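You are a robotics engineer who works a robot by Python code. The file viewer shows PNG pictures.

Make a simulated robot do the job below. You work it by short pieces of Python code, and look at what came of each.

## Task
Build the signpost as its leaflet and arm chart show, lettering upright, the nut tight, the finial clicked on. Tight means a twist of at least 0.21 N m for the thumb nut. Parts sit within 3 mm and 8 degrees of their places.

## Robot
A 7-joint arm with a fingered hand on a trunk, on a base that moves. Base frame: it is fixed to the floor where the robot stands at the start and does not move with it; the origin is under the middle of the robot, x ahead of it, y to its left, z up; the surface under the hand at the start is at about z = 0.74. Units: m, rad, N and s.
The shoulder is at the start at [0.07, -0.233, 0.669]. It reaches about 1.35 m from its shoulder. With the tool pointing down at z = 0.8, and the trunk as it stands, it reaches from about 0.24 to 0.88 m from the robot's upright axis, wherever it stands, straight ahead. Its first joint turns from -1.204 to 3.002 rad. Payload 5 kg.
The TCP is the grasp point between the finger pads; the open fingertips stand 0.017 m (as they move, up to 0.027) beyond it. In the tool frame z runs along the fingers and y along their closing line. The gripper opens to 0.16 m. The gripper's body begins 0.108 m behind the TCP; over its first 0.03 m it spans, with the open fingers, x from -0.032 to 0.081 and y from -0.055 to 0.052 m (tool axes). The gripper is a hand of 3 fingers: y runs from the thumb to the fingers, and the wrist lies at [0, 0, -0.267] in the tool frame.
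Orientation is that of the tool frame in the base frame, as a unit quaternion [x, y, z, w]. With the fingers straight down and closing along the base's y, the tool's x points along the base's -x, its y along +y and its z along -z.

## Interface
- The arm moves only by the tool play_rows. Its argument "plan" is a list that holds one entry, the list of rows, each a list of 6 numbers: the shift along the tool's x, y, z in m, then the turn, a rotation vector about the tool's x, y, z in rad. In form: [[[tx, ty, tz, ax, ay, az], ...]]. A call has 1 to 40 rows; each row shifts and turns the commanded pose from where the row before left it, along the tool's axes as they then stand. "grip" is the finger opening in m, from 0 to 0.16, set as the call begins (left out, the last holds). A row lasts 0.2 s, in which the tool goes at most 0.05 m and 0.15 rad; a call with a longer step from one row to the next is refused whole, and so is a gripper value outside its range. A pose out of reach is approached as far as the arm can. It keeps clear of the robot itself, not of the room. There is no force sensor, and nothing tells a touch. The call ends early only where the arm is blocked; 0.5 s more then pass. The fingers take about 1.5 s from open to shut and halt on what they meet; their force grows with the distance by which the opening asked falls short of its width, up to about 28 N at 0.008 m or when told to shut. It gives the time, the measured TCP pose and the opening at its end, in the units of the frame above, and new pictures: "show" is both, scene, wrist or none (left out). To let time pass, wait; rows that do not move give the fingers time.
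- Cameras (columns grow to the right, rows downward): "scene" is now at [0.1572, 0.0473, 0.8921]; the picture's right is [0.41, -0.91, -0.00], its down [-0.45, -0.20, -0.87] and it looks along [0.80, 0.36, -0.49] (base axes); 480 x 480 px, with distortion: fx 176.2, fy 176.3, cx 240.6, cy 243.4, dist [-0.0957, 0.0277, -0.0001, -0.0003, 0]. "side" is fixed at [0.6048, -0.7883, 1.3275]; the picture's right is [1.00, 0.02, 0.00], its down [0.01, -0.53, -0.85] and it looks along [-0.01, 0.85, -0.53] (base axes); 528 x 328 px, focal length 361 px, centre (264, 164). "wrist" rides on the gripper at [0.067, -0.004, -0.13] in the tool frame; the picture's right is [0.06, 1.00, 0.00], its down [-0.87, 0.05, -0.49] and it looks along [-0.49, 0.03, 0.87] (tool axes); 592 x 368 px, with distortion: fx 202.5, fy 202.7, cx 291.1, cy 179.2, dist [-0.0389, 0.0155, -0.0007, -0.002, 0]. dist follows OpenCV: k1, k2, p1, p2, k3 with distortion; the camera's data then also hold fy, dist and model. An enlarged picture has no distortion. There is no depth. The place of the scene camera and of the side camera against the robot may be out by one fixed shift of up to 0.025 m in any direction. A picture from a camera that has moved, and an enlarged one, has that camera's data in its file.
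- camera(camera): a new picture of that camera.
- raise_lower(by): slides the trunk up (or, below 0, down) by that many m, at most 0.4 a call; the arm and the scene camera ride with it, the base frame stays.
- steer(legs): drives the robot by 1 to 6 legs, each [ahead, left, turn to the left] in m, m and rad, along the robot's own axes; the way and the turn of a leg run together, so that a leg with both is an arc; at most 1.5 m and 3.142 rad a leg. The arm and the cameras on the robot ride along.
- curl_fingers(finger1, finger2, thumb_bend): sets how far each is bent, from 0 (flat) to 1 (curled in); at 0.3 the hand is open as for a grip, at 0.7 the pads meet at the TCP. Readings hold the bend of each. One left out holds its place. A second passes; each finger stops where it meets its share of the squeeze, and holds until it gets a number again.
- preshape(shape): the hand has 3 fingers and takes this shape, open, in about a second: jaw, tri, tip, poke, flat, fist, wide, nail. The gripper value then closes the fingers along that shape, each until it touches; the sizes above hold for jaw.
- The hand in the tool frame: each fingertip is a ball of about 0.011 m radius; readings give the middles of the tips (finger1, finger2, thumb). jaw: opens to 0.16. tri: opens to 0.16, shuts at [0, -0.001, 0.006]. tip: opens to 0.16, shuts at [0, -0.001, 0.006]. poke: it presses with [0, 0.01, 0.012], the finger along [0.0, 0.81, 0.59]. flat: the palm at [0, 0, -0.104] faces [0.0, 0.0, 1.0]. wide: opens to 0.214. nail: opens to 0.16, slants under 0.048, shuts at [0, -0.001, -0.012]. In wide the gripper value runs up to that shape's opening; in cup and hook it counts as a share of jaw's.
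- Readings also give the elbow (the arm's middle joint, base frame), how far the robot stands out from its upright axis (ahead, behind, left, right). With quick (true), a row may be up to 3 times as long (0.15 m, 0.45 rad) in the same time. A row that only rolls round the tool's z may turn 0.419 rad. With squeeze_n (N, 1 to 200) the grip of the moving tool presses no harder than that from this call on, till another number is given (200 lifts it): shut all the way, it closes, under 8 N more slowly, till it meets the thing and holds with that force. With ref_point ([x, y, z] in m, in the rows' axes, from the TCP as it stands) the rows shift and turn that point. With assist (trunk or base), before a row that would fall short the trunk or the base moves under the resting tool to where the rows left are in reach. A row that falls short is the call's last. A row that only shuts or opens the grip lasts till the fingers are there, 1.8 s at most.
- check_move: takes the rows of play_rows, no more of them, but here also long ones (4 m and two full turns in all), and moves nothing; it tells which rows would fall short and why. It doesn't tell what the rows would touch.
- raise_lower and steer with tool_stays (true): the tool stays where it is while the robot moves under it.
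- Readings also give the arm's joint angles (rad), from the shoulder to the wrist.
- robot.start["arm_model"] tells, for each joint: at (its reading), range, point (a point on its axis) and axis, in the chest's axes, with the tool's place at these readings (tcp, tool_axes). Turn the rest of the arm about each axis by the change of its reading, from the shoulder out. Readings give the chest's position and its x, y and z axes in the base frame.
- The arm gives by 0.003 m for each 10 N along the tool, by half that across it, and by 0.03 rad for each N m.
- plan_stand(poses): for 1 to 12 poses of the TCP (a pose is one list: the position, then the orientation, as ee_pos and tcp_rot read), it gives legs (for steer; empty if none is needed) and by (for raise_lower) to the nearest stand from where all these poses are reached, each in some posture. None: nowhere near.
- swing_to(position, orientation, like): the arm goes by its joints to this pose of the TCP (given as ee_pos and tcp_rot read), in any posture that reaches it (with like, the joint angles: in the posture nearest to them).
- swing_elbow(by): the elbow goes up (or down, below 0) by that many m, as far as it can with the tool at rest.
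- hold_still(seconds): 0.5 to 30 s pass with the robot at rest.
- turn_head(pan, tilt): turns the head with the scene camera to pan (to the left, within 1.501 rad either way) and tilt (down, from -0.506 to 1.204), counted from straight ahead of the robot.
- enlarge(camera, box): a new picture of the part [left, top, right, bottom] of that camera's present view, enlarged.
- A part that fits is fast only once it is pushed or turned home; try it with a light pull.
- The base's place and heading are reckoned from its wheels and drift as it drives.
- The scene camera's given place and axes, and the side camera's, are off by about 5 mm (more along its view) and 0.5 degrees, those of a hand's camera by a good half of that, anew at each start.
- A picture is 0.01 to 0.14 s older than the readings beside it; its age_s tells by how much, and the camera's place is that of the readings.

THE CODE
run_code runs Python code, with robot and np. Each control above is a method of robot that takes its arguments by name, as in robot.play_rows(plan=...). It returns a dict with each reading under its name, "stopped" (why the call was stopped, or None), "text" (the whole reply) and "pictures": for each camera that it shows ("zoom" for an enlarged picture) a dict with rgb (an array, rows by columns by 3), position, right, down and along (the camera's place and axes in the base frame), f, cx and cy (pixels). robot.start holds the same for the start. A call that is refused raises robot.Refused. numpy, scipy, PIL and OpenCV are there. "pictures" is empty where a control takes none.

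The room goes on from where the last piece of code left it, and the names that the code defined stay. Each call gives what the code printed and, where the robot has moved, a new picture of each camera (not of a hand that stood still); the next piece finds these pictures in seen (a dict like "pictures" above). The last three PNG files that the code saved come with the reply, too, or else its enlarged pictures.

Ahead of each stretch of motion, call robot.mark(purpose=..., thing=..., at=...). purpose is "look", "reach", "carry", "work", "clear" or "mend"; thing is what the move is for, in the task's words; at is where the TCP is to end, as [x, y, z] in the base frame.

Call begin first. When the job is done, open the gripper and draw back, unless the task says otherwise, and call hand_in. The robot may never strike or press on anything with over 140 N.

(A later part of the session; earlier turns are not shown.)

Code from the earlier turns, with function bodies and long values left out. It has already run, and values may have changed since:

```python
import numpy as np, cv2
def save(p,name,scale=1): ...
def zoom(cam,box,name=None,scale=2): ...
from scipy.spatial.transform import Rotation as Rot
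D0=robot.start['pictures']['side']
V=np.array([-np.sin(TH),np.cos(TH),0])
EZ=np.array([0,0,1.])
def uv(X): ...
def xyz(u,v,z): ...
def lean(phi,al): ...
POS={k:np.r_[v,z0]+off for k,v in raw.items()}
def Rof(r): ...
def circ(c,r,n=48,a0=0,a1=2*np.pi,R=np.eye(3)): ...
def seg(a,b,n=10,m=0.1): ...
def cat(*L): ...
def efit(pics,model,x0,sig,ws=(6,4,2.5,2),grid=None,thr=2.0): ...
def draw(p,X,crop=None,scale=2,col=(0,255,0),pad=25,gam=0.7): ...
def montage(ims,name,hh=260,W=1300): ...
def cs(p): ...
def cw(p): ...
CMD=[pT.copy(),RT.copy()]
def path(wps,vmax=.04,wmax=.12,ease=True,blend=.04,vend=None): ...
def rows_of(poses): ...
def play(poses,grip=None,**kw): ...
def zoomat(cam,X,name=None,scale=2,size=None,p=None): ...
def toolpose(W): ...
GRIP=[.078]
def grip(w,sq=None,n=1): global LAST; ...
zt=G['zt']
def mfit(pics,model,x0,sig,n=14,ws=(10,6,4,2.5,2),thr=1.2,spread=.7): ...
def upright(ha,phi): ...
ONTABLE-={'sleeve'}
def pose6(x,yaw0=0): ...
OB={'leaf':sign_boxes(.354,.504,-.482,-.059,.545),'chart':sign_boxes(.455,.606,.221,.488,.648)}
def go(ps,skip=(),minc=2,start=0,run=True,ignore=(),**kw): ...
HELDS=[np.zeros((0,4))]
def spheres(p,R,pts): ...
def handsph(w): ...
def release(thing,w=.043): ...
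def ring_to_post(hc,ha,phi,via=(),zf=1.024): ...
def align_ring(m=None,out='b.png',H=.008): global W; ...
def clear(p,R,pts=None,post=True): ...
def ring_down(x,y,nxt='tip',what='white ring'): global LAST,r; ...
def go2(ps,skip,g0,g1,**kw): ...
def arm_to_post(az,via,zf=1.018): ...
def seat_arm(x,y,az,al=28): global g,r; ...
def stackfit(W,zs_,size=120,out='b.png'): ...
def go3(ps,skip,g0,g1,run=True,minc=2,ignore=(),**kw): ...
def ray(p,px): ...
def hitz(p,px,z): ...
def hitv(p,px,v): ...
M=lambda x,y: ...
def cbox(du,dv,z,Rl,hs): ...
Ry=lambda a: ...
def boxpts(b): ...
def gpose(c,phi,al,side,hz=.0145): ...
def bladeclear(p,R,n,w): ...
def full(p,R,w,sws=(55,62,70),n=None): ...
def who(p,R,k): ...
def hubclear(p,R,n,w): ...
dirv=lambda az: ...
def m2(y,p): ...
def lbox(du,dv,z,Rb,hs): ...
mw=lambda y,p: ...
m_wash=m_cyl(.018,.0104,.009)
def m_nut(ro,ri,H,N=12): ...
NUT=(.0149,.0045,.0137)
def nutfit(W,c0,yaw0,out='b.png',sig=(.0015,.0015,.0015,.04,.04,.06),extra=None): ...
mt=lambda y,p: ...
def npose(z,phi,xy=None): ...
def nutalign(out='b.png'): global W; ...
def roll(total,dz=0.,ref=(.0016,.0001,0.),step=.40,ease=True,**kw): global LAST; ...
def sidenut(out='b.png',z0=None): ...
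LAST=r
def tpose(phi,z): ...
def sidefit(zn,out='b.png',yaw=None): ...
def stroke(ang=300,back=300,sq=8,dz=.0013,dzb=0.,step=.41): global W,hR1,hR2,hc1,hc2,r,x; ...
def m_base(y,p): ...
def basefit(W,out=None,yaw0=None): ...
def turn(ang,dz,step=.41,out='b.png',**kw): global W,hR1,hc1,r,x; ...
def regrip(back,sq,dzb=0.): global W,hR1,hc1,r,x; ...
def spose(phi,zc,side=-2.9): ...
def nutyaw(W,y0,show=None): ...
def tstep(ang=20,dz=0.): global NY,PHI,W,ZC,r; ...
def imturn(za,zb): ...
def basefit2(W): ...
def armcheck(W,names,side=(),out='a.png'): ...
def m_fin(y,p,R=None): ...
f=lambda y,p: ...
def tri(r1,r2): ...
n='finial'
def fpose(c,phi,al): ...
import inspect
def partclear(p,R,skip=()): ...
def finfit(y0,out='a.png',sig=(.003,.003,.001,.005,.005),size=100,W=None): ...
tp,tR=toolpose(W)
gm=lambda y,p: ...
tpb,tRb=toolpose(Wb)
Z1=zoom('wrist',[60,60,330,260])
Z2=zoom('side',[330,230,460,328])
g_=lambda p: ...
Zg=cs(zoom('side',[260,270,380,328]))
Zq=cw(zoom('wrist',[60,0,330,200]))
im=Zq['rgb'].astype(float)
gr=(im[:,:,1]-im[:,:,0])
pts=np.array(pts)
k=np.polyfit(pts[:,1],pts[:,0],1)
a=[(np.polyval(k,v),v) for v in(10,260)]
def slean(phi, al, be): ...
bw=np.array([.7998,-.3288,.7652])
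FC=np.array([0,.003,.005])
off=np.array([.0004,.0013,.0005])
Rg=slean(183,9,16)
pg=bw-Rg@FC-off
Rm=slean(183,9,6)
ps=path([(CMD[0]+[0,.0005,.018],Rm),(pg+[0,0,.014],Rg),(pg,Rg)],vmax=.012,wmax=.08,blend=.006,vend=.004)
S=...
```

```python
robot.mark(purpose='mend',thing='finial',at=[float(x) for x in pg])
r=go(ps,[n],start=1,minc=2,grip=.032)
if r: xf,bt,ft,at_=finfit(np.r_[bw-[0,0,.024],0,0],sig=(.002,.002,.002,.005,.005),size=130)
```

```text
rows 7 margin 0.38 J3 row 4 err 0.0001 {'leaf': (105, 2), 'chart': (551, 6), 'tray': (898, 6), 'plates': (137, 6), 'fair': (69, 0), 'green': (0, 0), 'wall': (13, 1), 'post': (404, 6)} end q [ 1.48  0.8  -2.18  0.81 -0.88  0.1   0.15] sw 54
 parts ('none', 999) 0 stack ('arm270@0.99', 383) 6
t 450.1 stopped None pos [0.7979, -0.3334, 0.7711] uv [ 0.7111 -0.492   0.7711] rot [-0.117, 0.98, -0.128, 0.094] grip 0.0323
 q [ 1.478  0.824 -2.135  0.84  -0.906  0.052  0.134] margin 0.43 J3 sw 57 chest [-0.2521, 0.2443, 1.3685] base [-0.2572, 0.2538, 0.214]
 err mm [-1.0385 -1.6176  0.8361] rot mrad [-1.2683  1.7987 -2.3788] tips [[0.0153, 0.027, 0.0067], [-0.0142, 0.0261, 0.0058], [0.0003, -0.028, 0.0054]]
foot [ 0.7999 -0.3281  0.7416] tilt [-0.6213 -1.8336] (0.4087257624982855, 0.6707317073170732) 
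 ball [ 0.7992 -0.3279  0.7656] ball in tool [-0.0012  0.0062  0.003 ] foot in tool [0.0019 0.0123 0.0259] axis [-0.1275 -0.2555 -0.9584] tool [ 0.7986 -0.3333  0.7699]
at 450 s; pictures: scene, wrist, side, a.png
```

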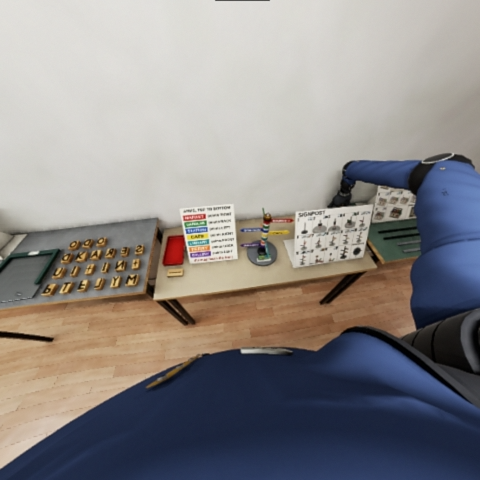

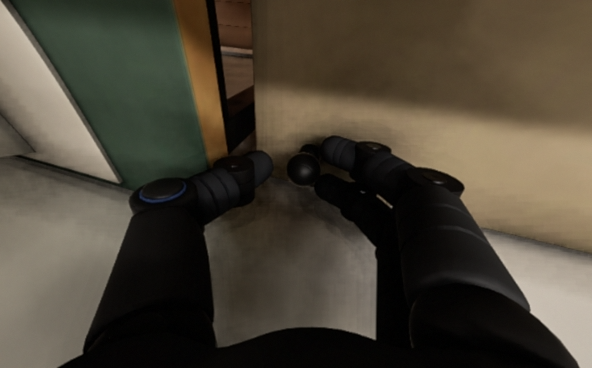

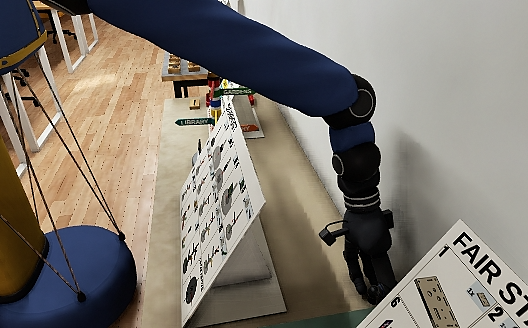

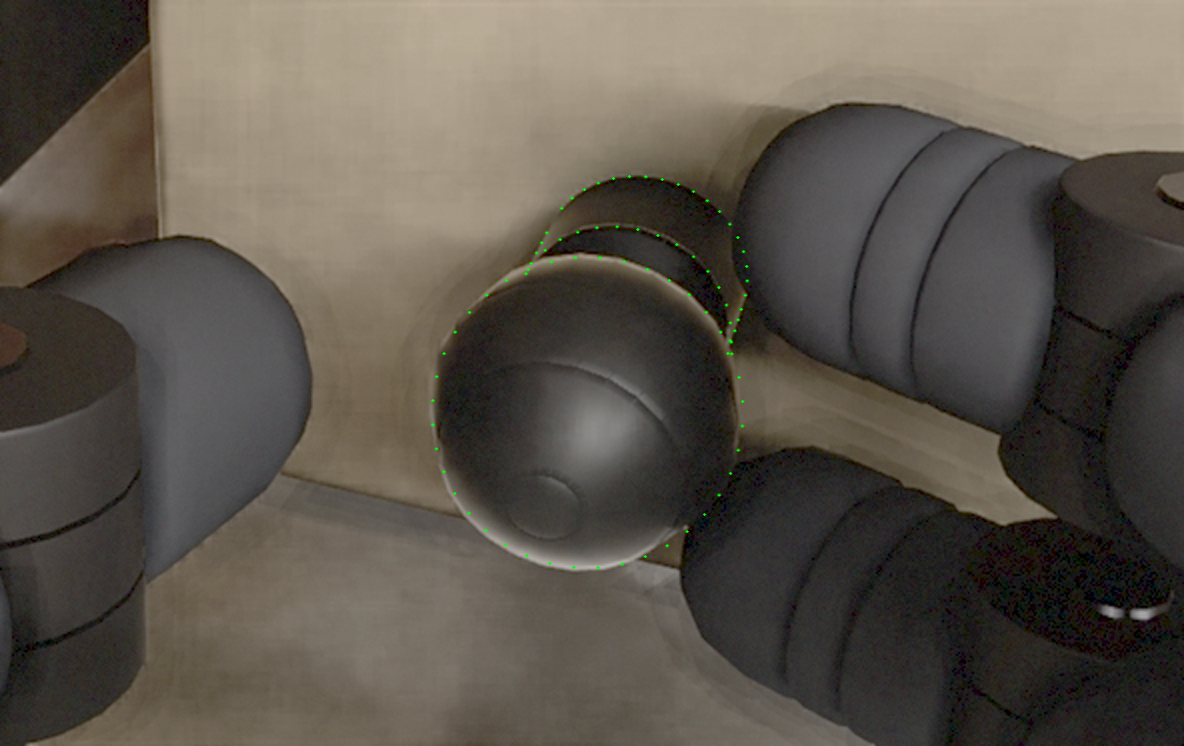

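```python
r2=robot.camera(camera='wrist');print(r2['fingertips'],r2['bend'],LAST['bend'])
Z1=zoom('wrist',[270,110,470,250]);Z2=zoom('side',[335,255,423,310])
montage([g_(Z1),g_(Z2)],'a.png',hh=600,W=2000)
```

```text
Traceback (most recent call last):
  File "code230", line 2, in <module>
    r2=robot.camera(camera='wrist');print(r2['fingertips'],r2['bend'],LAST['bend'])
                                          ~~^^^^^^^^^^^^^^
KeyError: 'fingertips'
at 450 s; pictures: none, as the robot has not moved
```

```python
print(LAST['bend'],LAST['fingertips'])
Z1=zoom('wrist',[270,110,470,250]);Z2=zoom('side',[335,255,423,310])
montage([g_(Z1),g_(Z2)],'a.png',hh=600,W=2000)
```

```text
[0.62, 0.62, 0.62] [[0.0153, 0.027, 0.0067], [-0.0142, 0.0261, 0.0058], [0.0003, -0.028, 0.0054]]
at 450 s; pictures: a.png
```

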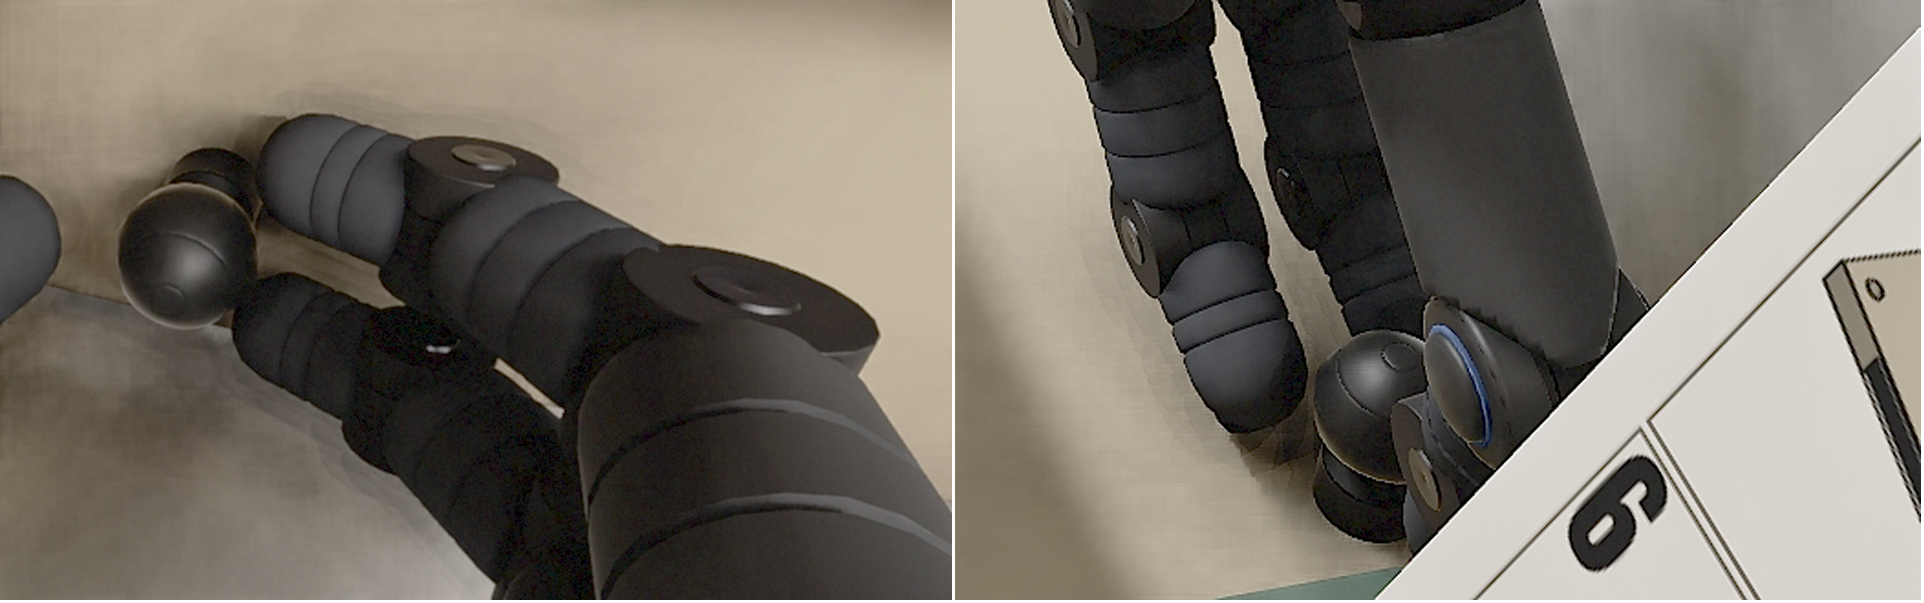

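```python
robot.mark(purpose='reach',thing='finial',at=[float(x) for x in CMD[0]+CMD[1]@[-.001,.0036,-.001]])
p1=CMD[0]+CMD[1]@[-.001,.0036,-.001]
r=play([((CMD[0]+p1)/2,CMD[1].copy()),(p1,CMD[1].copy())])
xf,bt,ft,at_=finfit(xf,sig=(.002,.002,.002,.005,.005),size=130)
```

```text
t 450.8 stopped None pos [0.7986, -0.3293, 0.7718] uv [ 0.7127 -0.4881  0.7718] rot [-0.117, 0.98, -0.128, 0.093] grip 0.032
 q [ 1.48   0.824 -2.133  0.845 -0.909  0.047  0.14 ] margin 0.43 J3 sw 57 chest [-0.252, 0.2445, 1.3684] base [-0.2572, 0.2538, 0.214]
 err mm [-0.3302 -1.3834  1.4104] rot mrad [-1.5046  3.7602 -2.6339] tips [[0.0153, 0.027, 0.0067], [-0.0142, 0.0261, 0.0058], [0.0003, -0.028, 0.0054]]
foot [ 0.7984 -0.3269  0.7428] tilt [-0.1287 -2.1823] (0.4496083869952153, 0.7926829268292683) 
 ball [ 0.7975 -0.3269  0.7667] ball in tool [0.0002 0.0029 0.0034] foot in tool [0.0031 0.0092 0.0263] axis [-0.119  -0.2631 -0.9574] tool [ 0.7976 -0.3288  0.7708]
at 451 s; pictures: scene, wrist, side, a.png
```

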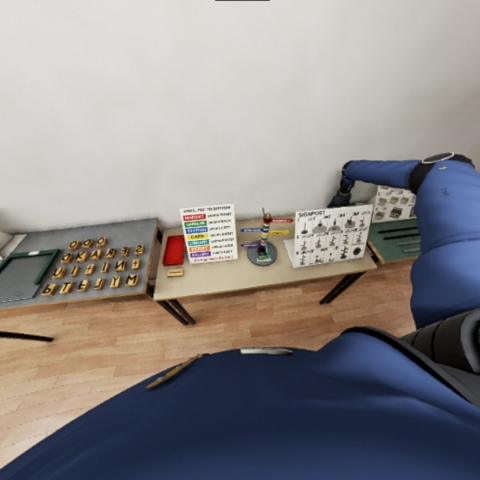

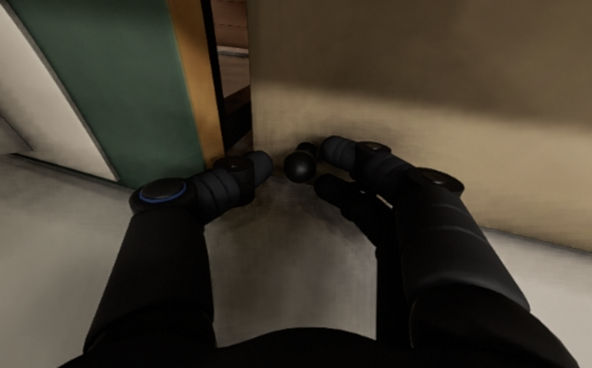

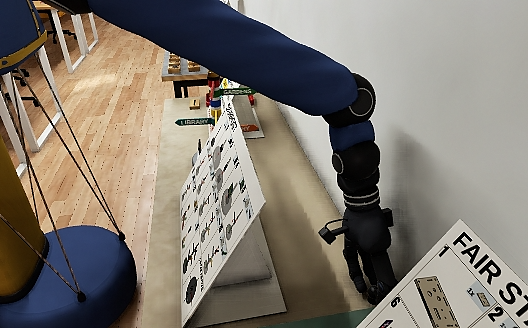

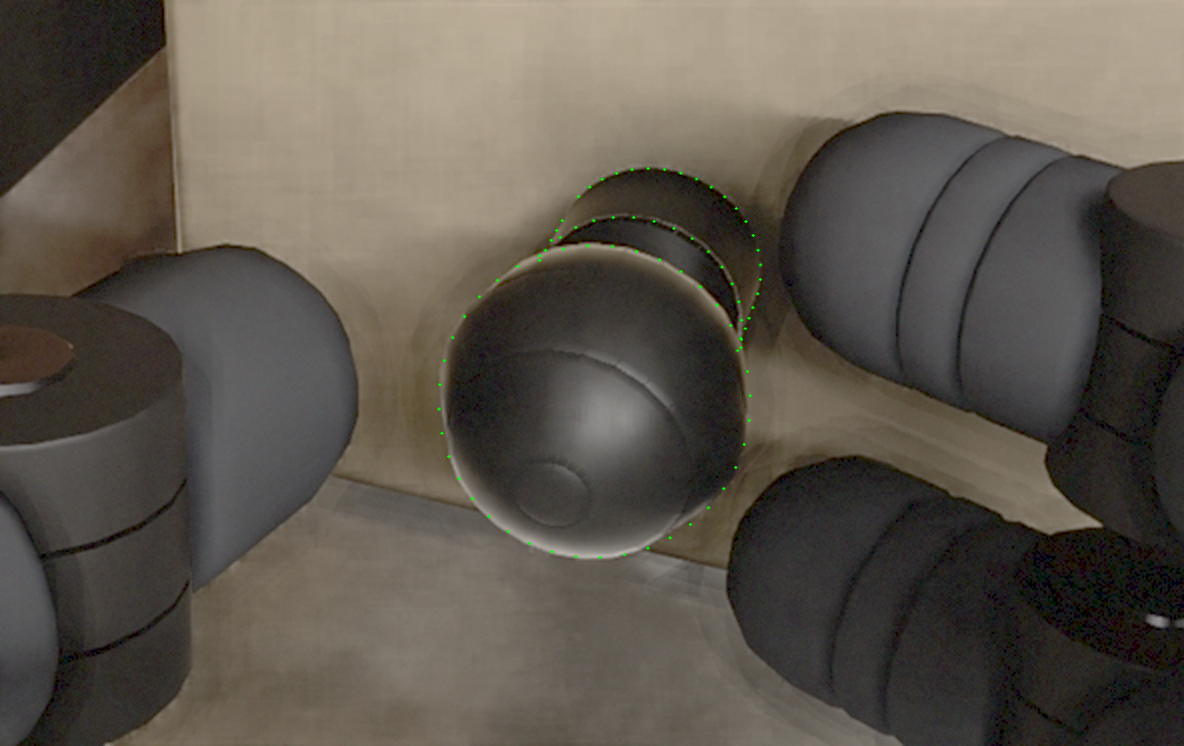

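```python
r=grip(0,7)
xf,bt,ft,at_=finfit(xf,sig=(.002,.002,.002,.05,.05),size=130)
```

```text
grip 0.0163 t 452.0 bend [0.66, 0.65, 0.66] tips [[0.0149, 0.0179, 0.0052], [-0.015, 0.0201, 0.0056], [0.0001, -0.0186, 0.0047]] err [-0.2302 -1.3834  1.3104]
foot [ 0.799  -0.3272  0.7427] tilt [-0.1635 -2.544 ] (0.8119034060902999, 0.5487804878048781) 
 ball [ 0.7979 -0.3272  0.7667] ball in tool [-0.      0.0026  0.0034] foot in tool [0.0027 0.0089 0.0263] axis [-0.1131 -0.261  -0.9587] tool [ 0.7977 -0.3289  0.7706]
at 452 s; pictures: scene, wrist, side, a.png
```

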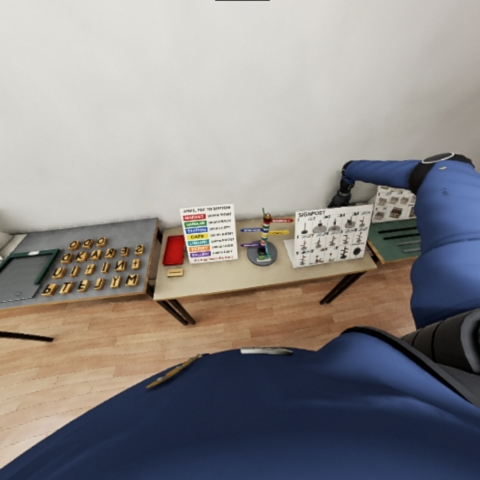

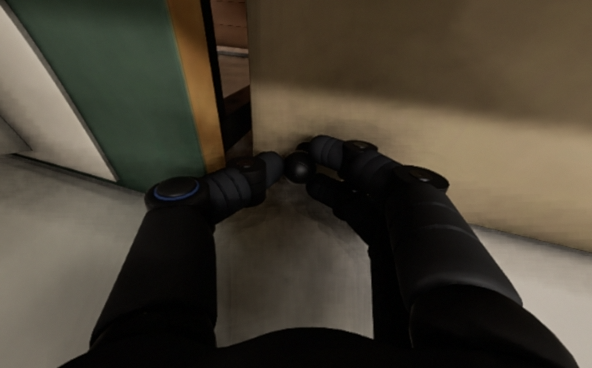

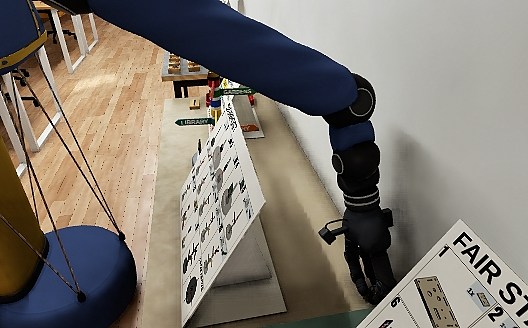

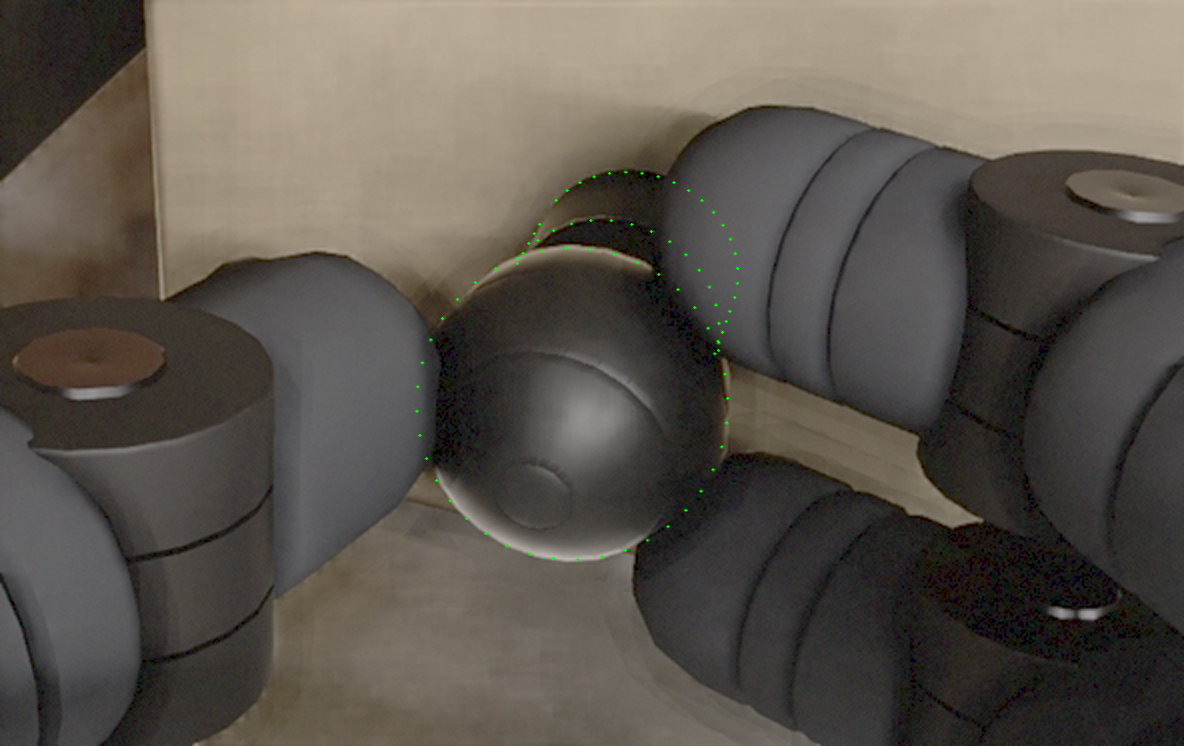

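```python
ha=CMD[1].T@EZ;ha=(ha+Rof(LAST).T@EZ)/2;ha/=np.linalg.norm(ha);print(ha)
BT=np.array([-.0004,.0026,.004]);FT=BT-ha*.024
GRIP[0]=.0163;ONTABLE.discard('finial')
HELDS[0]=np.array([np.r_[BT,.0126],np.r_[FT+ha*.007,.011]])
def fin_at(foot,phi): R=upright(ha,phi);return np.array(foot)-R@FT,R
tip=np.r_[POS['post'][:2],1.045]
for phi in(170,183,195,210):
    p,R=fin_at(tip+[0,0,.012],phi)
    print(phi,np.round(p,4))
    wps=[(CMD[0]+[-.004,.003,.075],CMD[1].copy()),(xyz(.66,-.33,.98),upright(ha,(183+phi)/2)),(xyz(.58,-.06,1.105),R),(p+[0,0,.02],R),(p,R)]
    ps=path(wps,vmax=.04,blend=.04,vend=.008);go(ps,[n],run=False)
```

```text
[-0.1544 -0.2726 -0.9497]
170 [0.4435 0.1783 1.0854]
rows 23 margin -0.08 J5 row 19 err 0.0000 {'leaf': (66, 3), 'chart': (156, 22), 'tray': (484, 22), 'plates': (143, 0), 'fair': (80, 1), 'green': (21, 0), 'wall': (14, 0), 'post': (7, 22)} end q [ 1.99  0.55 -1.99  2.09 -1.53  0.09  1.66] sw 68
 parts ('none', 999) 0 stack ('stack', 23) 22
NOT RUN, worst clearance 7.999999999999463
183 [0.4439 0.1781 1.0854]
rows 23 margin -0.04 J5 row 19 err 0.0000 {'leaf': (65, 3), 'chart': (160, 22), 'tray': (486, 22), 'plates': (143, 0), 'fair': (80, 1), 'green': (21, 0), 'wall': (14, 0), 'post': (7, 22)} end q [ 2.    0.58 -1.99  2.14 -1.49  0.03  1.46] sw 68
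 parts ('none', 999) 0 stack ('stack', 23) 22
NOT RUN, worst clearance 7.999999999999241
195 [0.4443 0.178  1.0854]
rows 23 margin -0.00 J5 row 19 err 0.0000 {'leaf': (64, 3), 'chart': (165, 22), 'tray': (487, 22), 'plates': (143, 0), 'fair': (80, 1), 'green': (21, 0), 'wall': (14, 0), 'post': (7, 22)} end q [ 2.01  0.61 -1.99  2.18 -1.46 -0.03  1.27] sw 69
 parts ('none', 999) 0 stack ('stack', 23) 22
NOT RUN, worst clearance 7.999999999999685
210 [0.4447 0.1779 1.0854]
rows 23 margin 0.05 J5 row 19 err 0.0000 {'leaf': (63, 4), 'chart': (168, 22), 'tray': (488, 22), 'plates': (143, 0), 'fair': (80, 1), 'green': (21, 0), 'wall': (14, 0), 'post': (7, 22)} end q [ 2.02  0.66 -1.99  2.22 -1.4  -0.08  1.01] sw 70
 parts ('none', 999) 0 stack ('stack', 23) 22
NOT RUN, worst clearance 7.999999999999241
at 452 s; pictures: none, as the robot has not moved
```

```python
for phi in(200,220,235,250):
    p,R=fin_at(tip+[0,0,.012],phi)
    wps=[(CMD[0]+[-.004,.003,.075],CMD[1].copy()),(xyz(.66,-.33,.98),upright(ha,(2*183+phi)/3)),(xyz(.58,-.06,1.105),upright(ha,(183+5*phi)/6)),(p+[0,0,.015],R),(p,R)]
    ps=path(wps,vmax=.04,blend=.04,vend=.008);go(ps,[n],run=False)
    print(phi,robot.check_move(plan=[rows_of(ps)])['text'][:400])
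print(robot.start['arm_model'])
```

```text
rows 23 margin 0.02 J5 row 19 err 0.0001 {'leaf': (64, 4), 'chart': (166, 22), 'tray': (487, 22), 'plates': (143, 0), 'fair': (80, 1), 'green': (21, 0), 'wall': (14, 0), 'post': (7, 22)} end q [ 2.01  0.63 -1.99  2.2  -1.44 -0.05  1.19] sw 69
 parts ('none', 999) 0 stack ('stack', 23) 22
NOT RUN, worst clearance 7.999999999999685
200 every row is in reach
fingertips at the last pose, as now bent (base frame): [[0.425, 0.184, 1.073], [0.449, 0.201, 1.077], [0.454, 0.161, 1.086]]
rows 23 margin 0.09 J5 row 19 err 0.0001 {'leaf': (63, 4), 'chart': (170, 22), 'tray': (489, 22), 'plates': (143, 0), 'fair': (80, 1), 'green': (21, 0), 'wall': (14, 0), 'post': (7, 22)} end q [ 2.02  0.7  -1.99  2.24 -1.37 -0.11  0.82] sw 71
 parts ('none', 999) 0 stack ('stack', 23) 22
NOT RUN, worst clearance 7.999999999999463
220 every row is in reach
fingertips at the last pose, as now bent (base frame): [[0.424, 0.177, 1.073], [0.441, 0.201, 1.077], [0.46, 0.165, 1.087]]
rows 23 margin 0.15 J5 row 18 err 0.0001 {'leaf': (62, 4), 'chart': (174, 22), 'tray': (493, 22), 'plates': (143, 0), 'fair': (80, 1), 'green': (21, 0), 'wall': (14, 0), 'post': (7, 22)} end q [ 2.01  0.77 -1.98  2.26 -1.3  -0.13  0.52] sw 73
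 parts ('none', 999) 0 stack ('stack', 23) 22
NOT RUN, worst clearance 7.999999999999907
235 every row is in reach
fingertips at the last pose, as now bent (base frame): [[0.426, 0.172, 1.074], [0.436, 0.2, 1.078], [0.463, 0.17, 1.087]]
rows 23 margin 0.20 J5 row 16 err 0.0001 {'leaf': (62, 4), 'chart': (179, 22), 'tray': (494, 22), 'plates': (143, 0), 'fair': (80, 1), 'green': (21, 0), 'wall': (14, 0), 'post': (7, 22)} end q [ 2.    0.84 -1.96  2.26 -1.24 -0.13  0.2 ] sw 75
 parts ('none', 999) 0 stack ('stack', 23) 22
NOT RUN, worst clearance 7.999999999999685
250 every row is in reach
fingertips at the last pose, as now bent (base frame): [[0.428, 0.167, 1.073], [0.43, 0.197, 1.078], [0.465, 0.175, 1.087]]
{'at': [2.95868, -0.26424, -1.91288, 1.2254, 1.17426, 1.664, -2.29999], 'range': [[-1.15192, 2.96706], [-0.40143, 2.56563], [-2.56563, 2.56563], [0.03491, 2.51327], [-1.46608, 1.46608], [-2.00713, 2.00713], [-3.00197, 3.00197]], 'point': [[0.0688, -0.1454, 0.0006], [0.0688, -0.2333, 0.0006], [0.0981, -0.1894, 0.1606], [0.1773, -0.0525, 0.5225], [0.3188, 0.3456, 0.5757], [0.2488, 0.4081, 0.5843], [0.2489, 0.4081, 0.5293]], 'axis': [[0.0, -1.0, -0.0002], [0.9836, 0.0, -0.1802], [0.1739, 0.261, 0.9495], [-0.9424, 0.3238, 0.0836], [0.067, -0.0623, 0.9958], [-0.6662, -0.7458, -0.0018], [0.0025, 0.0003, -1.0]], 'slides': [False, False, False, False, False, False, False], 'tcp': [0.2495, 0.4082, 0.3176], 'tool_axes': [[-1.0, -0.0001, -0.0025], [-0.0001, 1.0, 0.0003], [0.0025, 0.0003, -1.0]]}
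at 452 s; pictures: scene, wrist, side
```

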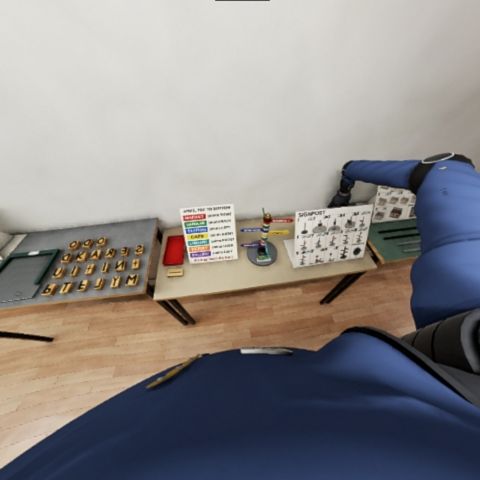

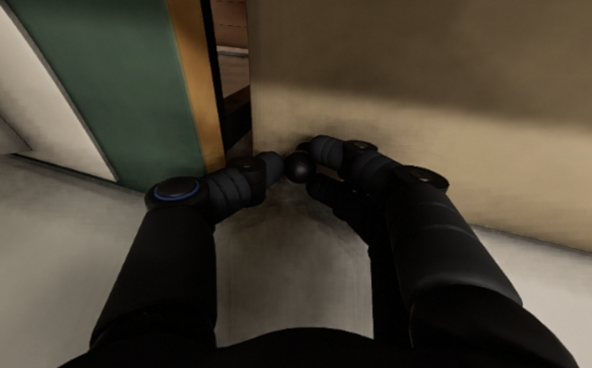

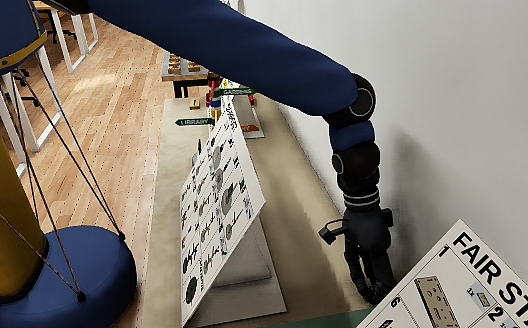

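```python
phi=235
p,R=fin_at(tip+[-.002,0,.013],phi)
robot.mark(purpose='carry',thing='finial',at=[float(x) for x in fin_at(tip-[0,0,.01],phi)[0]])
wps=[(CMD[0]+[-.004,.003,.075],CMD[1].copy()),(xyz(.66,-.33,.98),upright(ha,(2*183+phi)/3)),(xyz(.58,-.06,1.105),upright(ha,(183+5*phi)/6)),(p+[0,0,.015],R),(p,R)]
ps=path(wps,vmax=.04,blend=.04,vend=.008)
ps=[(CMD[0]+(ps[0][0]-CMD[0])*.35,CMD[1].copy())]+ps
r=go(ps,[n],minc=4)
W=robot.camera(camera='wrist')['pictures']['wrist'];tp,tR=toolpose(W)
Zw=cw(zoomat('wrist',tp+tR@FT-[0,0,.005],size=130,p=cw(W)));Zs=cs(zoomat('side',tp+tR@FT-[0,0,.005],p=cs(D0)))
montage([g_(Zw),g_(Zs)],'a.png',hh=600,W=2000)
```

```text
rows 24 margin 0.15 J5 row 19 err 0.0001 {'leaf': (62, 5), 'chart': (175, 23), 'tray': (493, 23), 'plates': (140, 0), 'fair': (80, 2), 'green': (16, 0), 'wall': (14, 0), 'post': (8, 23)} end q [ 2.01  0.77 -1.98  2.26 -1.3  -0.13  0.52] sw 73
 parts ('none', 999) 0 stack ('stack', 24) 23
t 457.8 stopped None pos [0.4422, 0.1776, 1.0875] uv [0.4695 0.0818 1.0875] rot [-0.534, 0.831, -0.072, 0.139] grip 0.0165
 q [ 2.047  0.764 -2.021  2.267 -1.276 -0.129  0.524] margin 0.19 J5 sw 71 chest [-0.2531, 0.2459, 1.3708] base [-0.2572, 0.2538, 0.214]
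 err mm [-1.2549 -0.5423  1.0545] rot mrad [ 1.5136  4.4662 -4.8982] tips [[0.0149, 0.0179, 0.0052], [-0.0154, 0.019, 0.0059], [0.0003, -0.0178, 0.0051]]
at 458 s; pictures: scene, wrist, side, a.png
```

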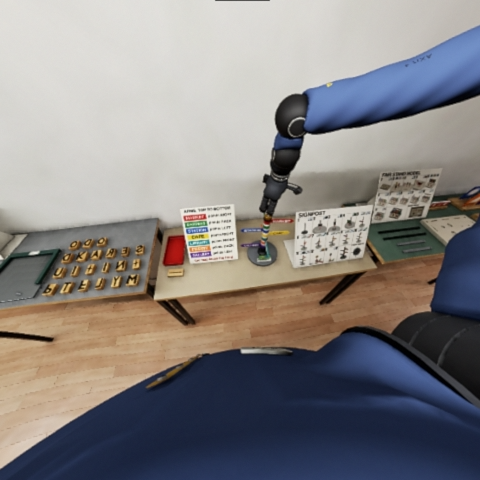

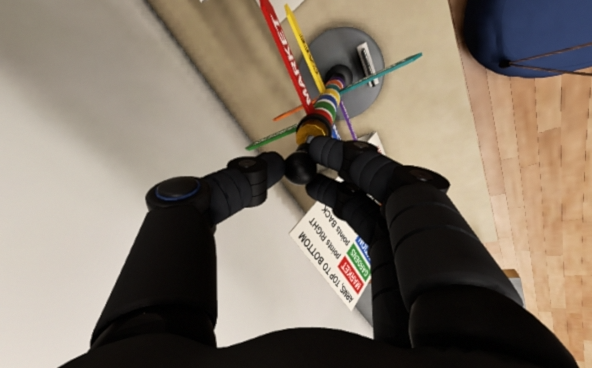

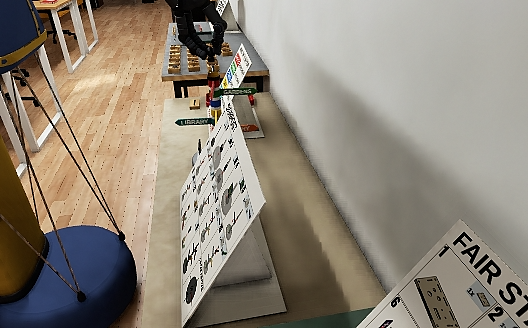

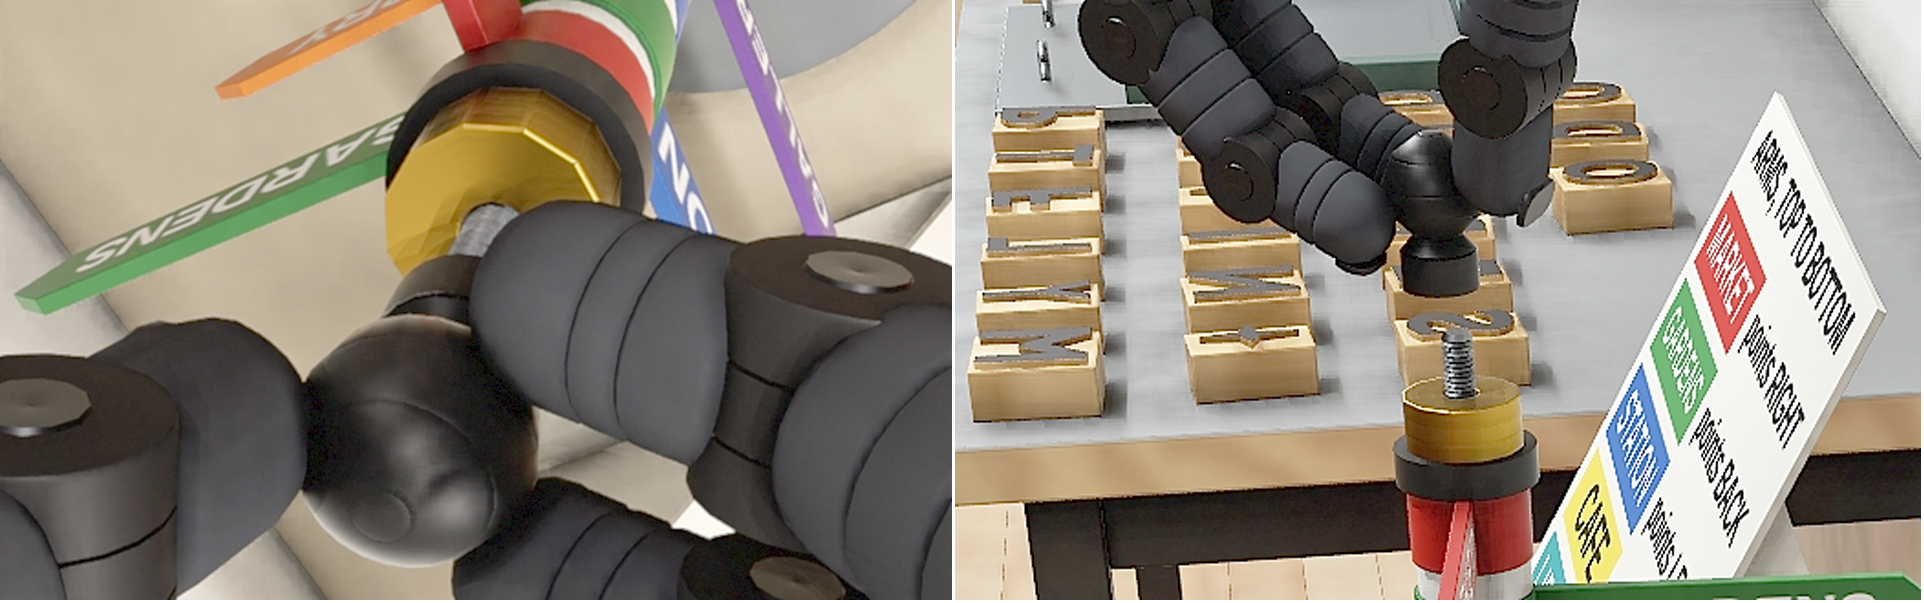

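```python
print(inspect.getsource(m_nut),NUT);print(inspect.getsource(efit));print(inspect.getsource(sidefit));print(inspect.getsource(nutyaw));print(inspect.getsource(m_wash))
save(Zs,'b.png',3);print(Zs['f'],Zs['rgb'].shape)
```

```text
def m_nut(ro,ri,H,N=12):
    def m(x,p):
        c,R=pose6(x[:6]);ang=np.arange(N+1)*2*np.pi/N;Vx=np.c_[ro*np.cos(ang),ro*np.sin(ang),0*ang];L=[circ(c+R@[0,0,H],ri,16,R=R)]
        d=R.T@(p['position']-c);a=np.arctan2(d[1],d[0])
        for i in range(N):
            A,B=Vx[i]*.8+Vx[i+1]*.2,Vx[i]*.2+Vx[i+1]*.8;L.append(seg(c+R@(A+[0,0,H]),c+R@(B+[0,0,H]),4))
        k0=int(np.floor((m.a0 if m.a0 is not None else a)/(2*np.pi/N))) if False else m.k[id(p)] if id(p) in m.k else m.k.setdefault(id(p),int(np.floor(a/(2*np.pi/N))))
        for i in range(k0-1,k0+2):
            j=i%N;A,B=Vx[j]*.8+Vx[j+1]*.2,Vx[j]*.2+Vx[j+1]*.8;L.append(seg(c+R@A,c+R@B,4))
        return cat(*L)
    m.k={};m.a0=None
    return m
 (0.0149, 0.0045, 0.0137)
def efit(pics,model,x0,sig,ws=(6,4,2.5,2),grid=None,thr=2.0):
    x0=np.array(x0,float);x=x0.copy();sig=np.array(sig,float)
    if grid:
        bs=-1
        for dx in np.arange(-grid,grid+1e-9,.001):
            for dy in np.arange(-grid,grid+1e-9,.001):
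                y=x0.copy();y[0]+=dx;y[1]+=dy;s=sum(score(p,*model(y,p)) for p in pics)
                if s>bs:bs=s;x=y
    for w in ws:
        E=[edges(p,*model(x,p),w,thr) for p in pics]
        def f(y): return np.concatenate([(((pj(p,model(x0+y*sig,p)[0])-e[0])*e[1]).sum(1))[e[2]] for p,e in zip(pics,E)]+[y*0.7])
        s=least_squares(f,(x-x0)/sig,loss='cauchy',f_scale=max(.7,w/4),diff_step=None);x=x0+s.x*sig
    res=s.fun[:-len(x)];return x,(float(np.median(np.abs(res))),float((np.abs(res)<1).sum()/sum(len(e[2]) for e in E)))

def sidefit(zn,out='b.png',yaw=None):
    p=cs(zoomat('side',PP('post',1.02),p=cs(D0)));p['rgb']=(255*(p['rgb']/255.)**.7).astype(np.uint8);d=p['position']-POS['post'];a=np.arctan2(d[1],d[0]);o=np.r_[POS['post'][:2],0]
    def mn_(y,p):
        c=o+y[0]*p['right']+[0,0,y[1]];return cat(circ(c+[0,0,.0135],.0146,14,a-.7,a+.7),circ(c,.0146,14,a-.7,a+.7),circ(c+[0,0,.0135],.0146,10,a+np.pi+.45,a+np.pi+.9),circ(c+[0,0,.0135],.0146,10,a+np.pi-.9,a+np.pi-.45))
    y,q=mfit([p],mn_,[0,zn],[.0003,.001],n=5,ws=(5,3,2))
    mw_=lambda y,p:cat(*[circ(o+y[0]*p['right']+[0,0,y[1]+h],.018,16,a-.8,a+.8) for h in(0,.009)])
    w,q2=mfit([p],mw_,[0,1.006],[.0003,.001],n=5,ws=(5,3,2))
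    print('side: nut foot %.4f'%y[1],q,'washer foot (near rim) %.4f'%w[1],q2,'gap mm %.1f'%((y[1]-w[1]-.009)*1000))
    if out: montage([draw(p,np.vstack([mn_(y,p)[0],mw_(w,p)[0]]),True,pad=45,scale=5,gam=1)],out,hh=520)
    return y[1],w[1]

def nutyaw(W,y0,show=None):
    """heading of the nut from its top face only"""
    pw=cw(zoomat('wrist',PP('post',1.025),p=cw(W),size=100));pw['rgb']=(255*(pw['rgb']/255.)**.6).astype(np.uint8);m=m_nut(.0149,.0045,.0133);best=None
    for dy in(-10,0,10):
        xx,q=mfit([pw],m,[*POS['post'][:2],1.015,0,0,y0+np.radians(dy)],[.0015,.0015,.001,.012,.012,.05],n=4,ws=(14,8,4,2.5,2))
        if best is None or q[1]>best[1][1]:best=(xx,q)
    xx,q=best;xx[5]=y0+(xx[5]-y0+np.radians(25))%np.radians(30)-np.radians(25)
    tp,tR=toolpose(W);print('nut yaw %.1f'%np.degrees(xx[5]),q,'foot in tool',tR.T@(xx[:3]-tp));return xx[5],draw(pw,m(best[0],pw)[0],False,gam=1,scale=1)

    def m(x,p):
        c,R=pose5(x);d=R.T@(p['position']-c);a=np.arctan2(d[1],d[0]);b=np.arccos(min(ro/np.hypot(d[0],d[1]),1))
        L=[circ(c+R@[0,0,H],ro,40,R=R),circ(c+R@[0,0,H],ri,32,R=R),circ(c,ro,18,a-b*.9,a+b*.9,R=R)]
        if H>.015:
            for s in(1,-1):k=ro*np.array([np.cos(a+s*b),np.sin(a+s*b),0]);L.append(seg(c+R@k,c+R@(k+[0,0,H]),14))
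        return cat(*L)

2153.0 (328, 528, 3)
at 458 s; pictures: b.png
```

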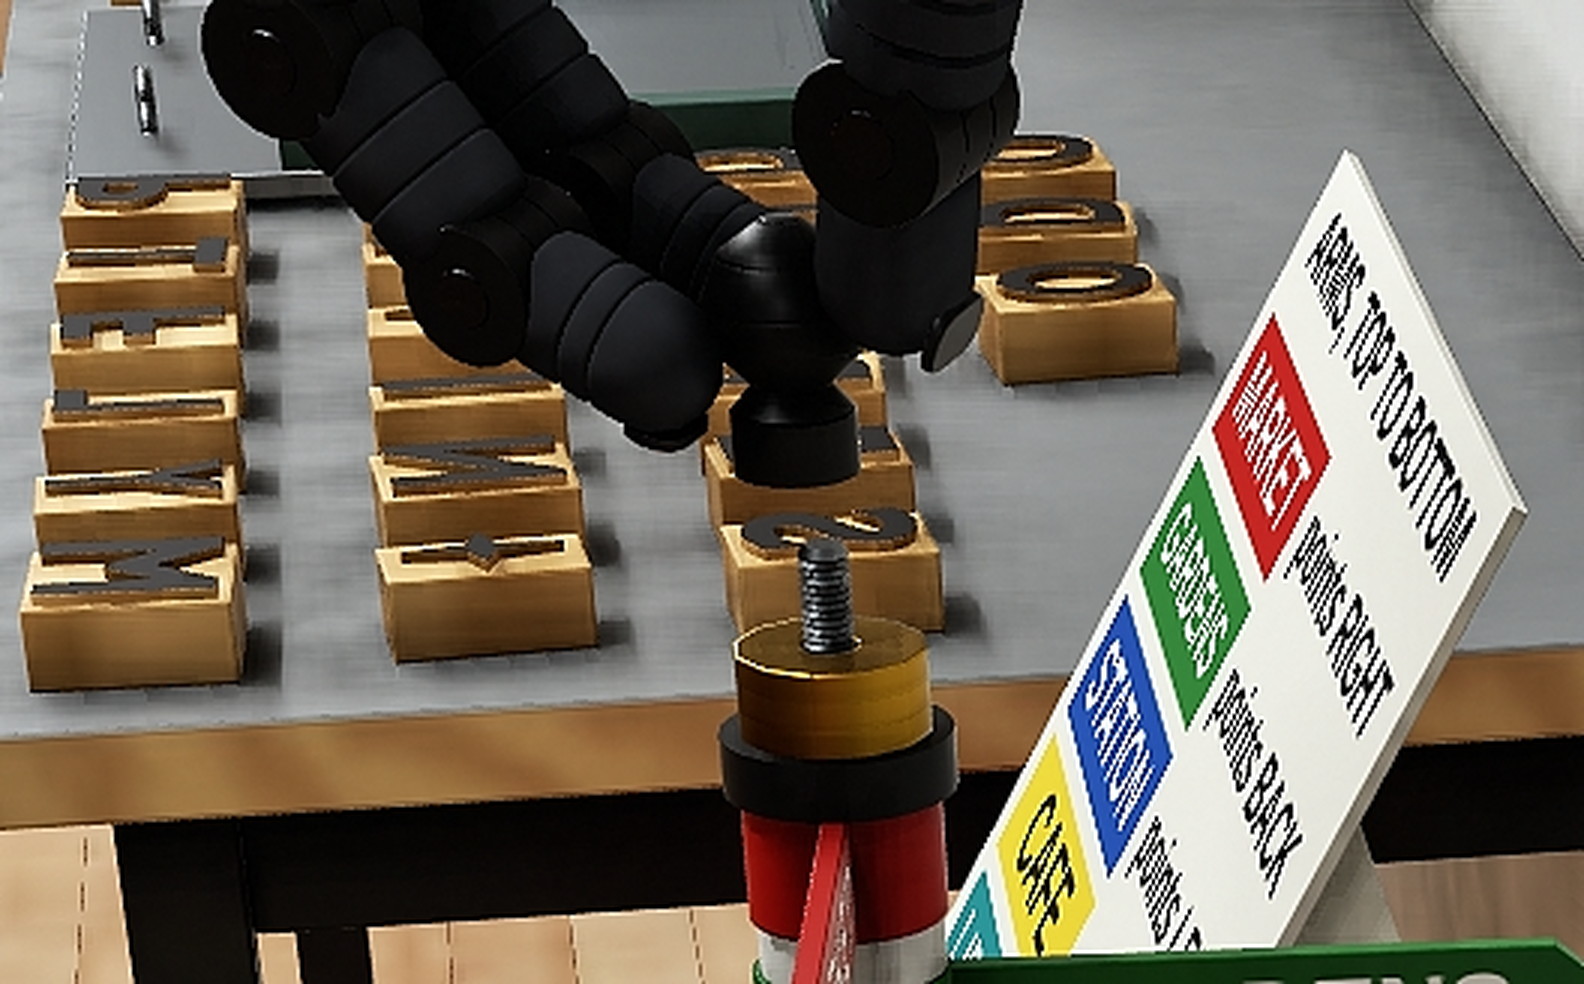

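```python
def gam(p,g=.6):
    p=dict(p);p['rgb']=(255*(p['rgb']/255.)**g).astype(np.uint8);return p
def hidden(p,X,tp,tR,tips,extra=()):
    """points that the fingertips (or other balls) cover"""
    o=np.array(p['position']);D=X-o;L=np.linalg.norm(D,axis=1);D=D/L[:,None];h=np.zeros(len(X),bool)
    S=[np.r_[tp+tR@t,.0122] for t in tips]+[np.r_[tp+tR@(t+k*np.array([0,np.sign(t[1])*.016,-.022])),.0135] for t in tips for k in(.35,.7,1,1.4)]+list(extra)
    for s in S:
        t=D@(s[:3]-o);d=np.linalg.norm(s[:3]-o-D*t[:,None],axis=1);h|=(d<s[3])&(t<L+.004)
    return h
FD=[.0126,.0245,.0097,.0097]
def masked(m,x0,p,mask):
    k=~mask(m(x0,p)[0]);return lambda x,p:tuple(a[k] for a in m(x,p))
tips=np.array(LAST['fingertips'])
Zw_=gam(Zw);Zs_=gam(Zs,.7)
f0=tp+tR@FT
# side: finial foot cylinder only, in (right, z)
def side_fin(Zs_,f0,dims=False):
    d=Zs_['position']-f0;a=np.arctan2(d[1],d[0]);rt=np.array([-np.sin(a),np.cos(a),0])
    def m(y,p):
        c=f0+y[0]*rt+[0,0,y[1]];r_,h=(y[2],y[3]) if dims else FD[2:];L=[circ(c,r_,20,a-1.3,a+1.3),circ(c+[0,0,h],r_,8,a-1.,a+1.)]
        for s in(1,-1):L.append(seg(c+s*r_*rt+[0,0,.001],c+s*r_*rt+[0,0,h-.001],10))
        return cat(*L)
    y,q=mfit([Zs_],m,[0,0]+(FD[2:] if dims else []),[.002,.002]+([.0003,.0005] if dims else []),n=6,ws=(5,3,2));return f0+y[0]*rt+[0,0,y[1]],y,q,m(y,Zs_)[0],rt
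cf,y,q,Xf,rt=side_fin(Zs_,f0,True);print('side finial',cf,y,q,rt)
def side_nut(Zs_,n0):
    d=Zs_['position']-n0;a=np.arctan2(d[1],d[0]);rt=np.array([-np.sin(a),np.cos(a),0])
    def m(y,p):
        c=n0+y[0]*rt+[0,0,y[1]];L=[circ(c+[0,0,.0135],.0146,14,a-.9,a+.9),circ(c,.0146,14,a-.9,a+.9),circ(c,.018,14,a-1.2,a+1.2),circ(c-[0,0,.009],.018,14,a-1.2,a+1.2)]
        for s in(1,-1):L+=[seg(c+s*.0147*rt+[0,0,.004],c+s*.0147*rt+[0,0,.012],10),seg(c+s*.018*rt-[0,0,.001],c+s*.018*rt-[0,0,.008],10)]
        return cat(*L)
    y,q=mfit([Zs_],m,[0,0],[.002,.0015],n=6,ws=(5,3,2));return n0+y[0]*rt+[0,0,y[1]],y,q,m(y,Zs_)[0]
cn,y,q,Xn=side_nut(Zs_,np.r_[POS['post'][:2],1.015]);print('side nut',cn,y,q)
# wrist: nut + washer, then finial
def m_top(x,p):
    mm=m_top.m;A=mm(x,p);c,R=pose6(x[:6]);d=p['position']-c;a=np.arctan2(d[1],d[0])
    return cat(A,circ(c,.018,24,a-1.7,a+1.7,R=R),circ(c-R@[0,0,.009],.018,20,a-1.1,a+1.1,R=R))
def wrist_nut(Zw_,n0,tp,tR,f0):
    best=None
    ex=[np.r_[f0+[0,0,.024],.0135],np.r_[f0+[0,0,.001],.0105],np.r_[f0+[0,0,.009],.0105],np.r_[n0[:2],1.034,.0045],np.r_[n0[:2],1.04,.0045]]
    for yaw in np.radians([0,10,20]):
        m_top.m=m_nut(.0149,.0045,.0135);x0=np.r_[n0,0,0,yaw];m=masked(m_top,x0,Zw_,lambda X:hidden(Zw_,X,tp,tR,tips,ex))
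        x,q=mfit([Zw_],m,x0,[.002,.002,.001,.004,.004,.08],n=5,ws=(12,7,4,2.5,2))
        if best is None or q[1]>best[1][1]:best=(x,q,m(x,Zw_)[0])
    return best
xn,q,Xwn=wrist_nut(Zw_,np.r_[POS['post'][:2],1.015],tp,tR,f0);print('wrist nut',xn,q)
def wrist_fin(Zw_,f0,tp,tR,sig=(.001,.001,.001,.02,.02)):
    g=lambda y,p:m_fin(np.r_[y,FD],p);x0=np.r_[f0,0,0];m=masked(g,x0,Zw_,lambda X:hidden(Zw_,X,tp,tR,tips))
    x,q=mfit([Zw_],m,x0,sig,n=6,ws=(10,6,4,2.5,2));return x,q,m(x,Zw_)[0]
xw,q,Xwf=wrist_fin(Zw_,f0,tp,tR);print('wrist fin',xw,q,'f0',f0)
montage([draw(Zw_,np.vstack([Xwn,Xwf]),True,gam=1,pad=30),draw(Zs_,np.vstack([Xf,Xn]),True,gam=1,pad=40,scale=4)],'a.png',hh=800,W=2000)
```

```text
side finial [0.4424 0.1786 1.0562] [ 0.0003 -0.0009  0.0091  0.0096] (0.14585114532177396, 0.9166666666666666) [0.9876 0.1567 0.    ]
side nut [0.4454 0.1798 1.0164] [0.0008 0.0014] (0.37638900303757805, 0.7083333333333334)
wrist nut [ 0.4461  0.1816  1.0123  0.0142  0.0177 -0.0539] (0.39182870836315176, 0.868421052631579)
wrist fin [0.4425 0.1811 1.0544 0.0248 0.0087] (0.2172686748863602, 0.8333333333333334) f0 [0.4421 0.1785 1.0571]
at 458 s; pictures: a.png
```

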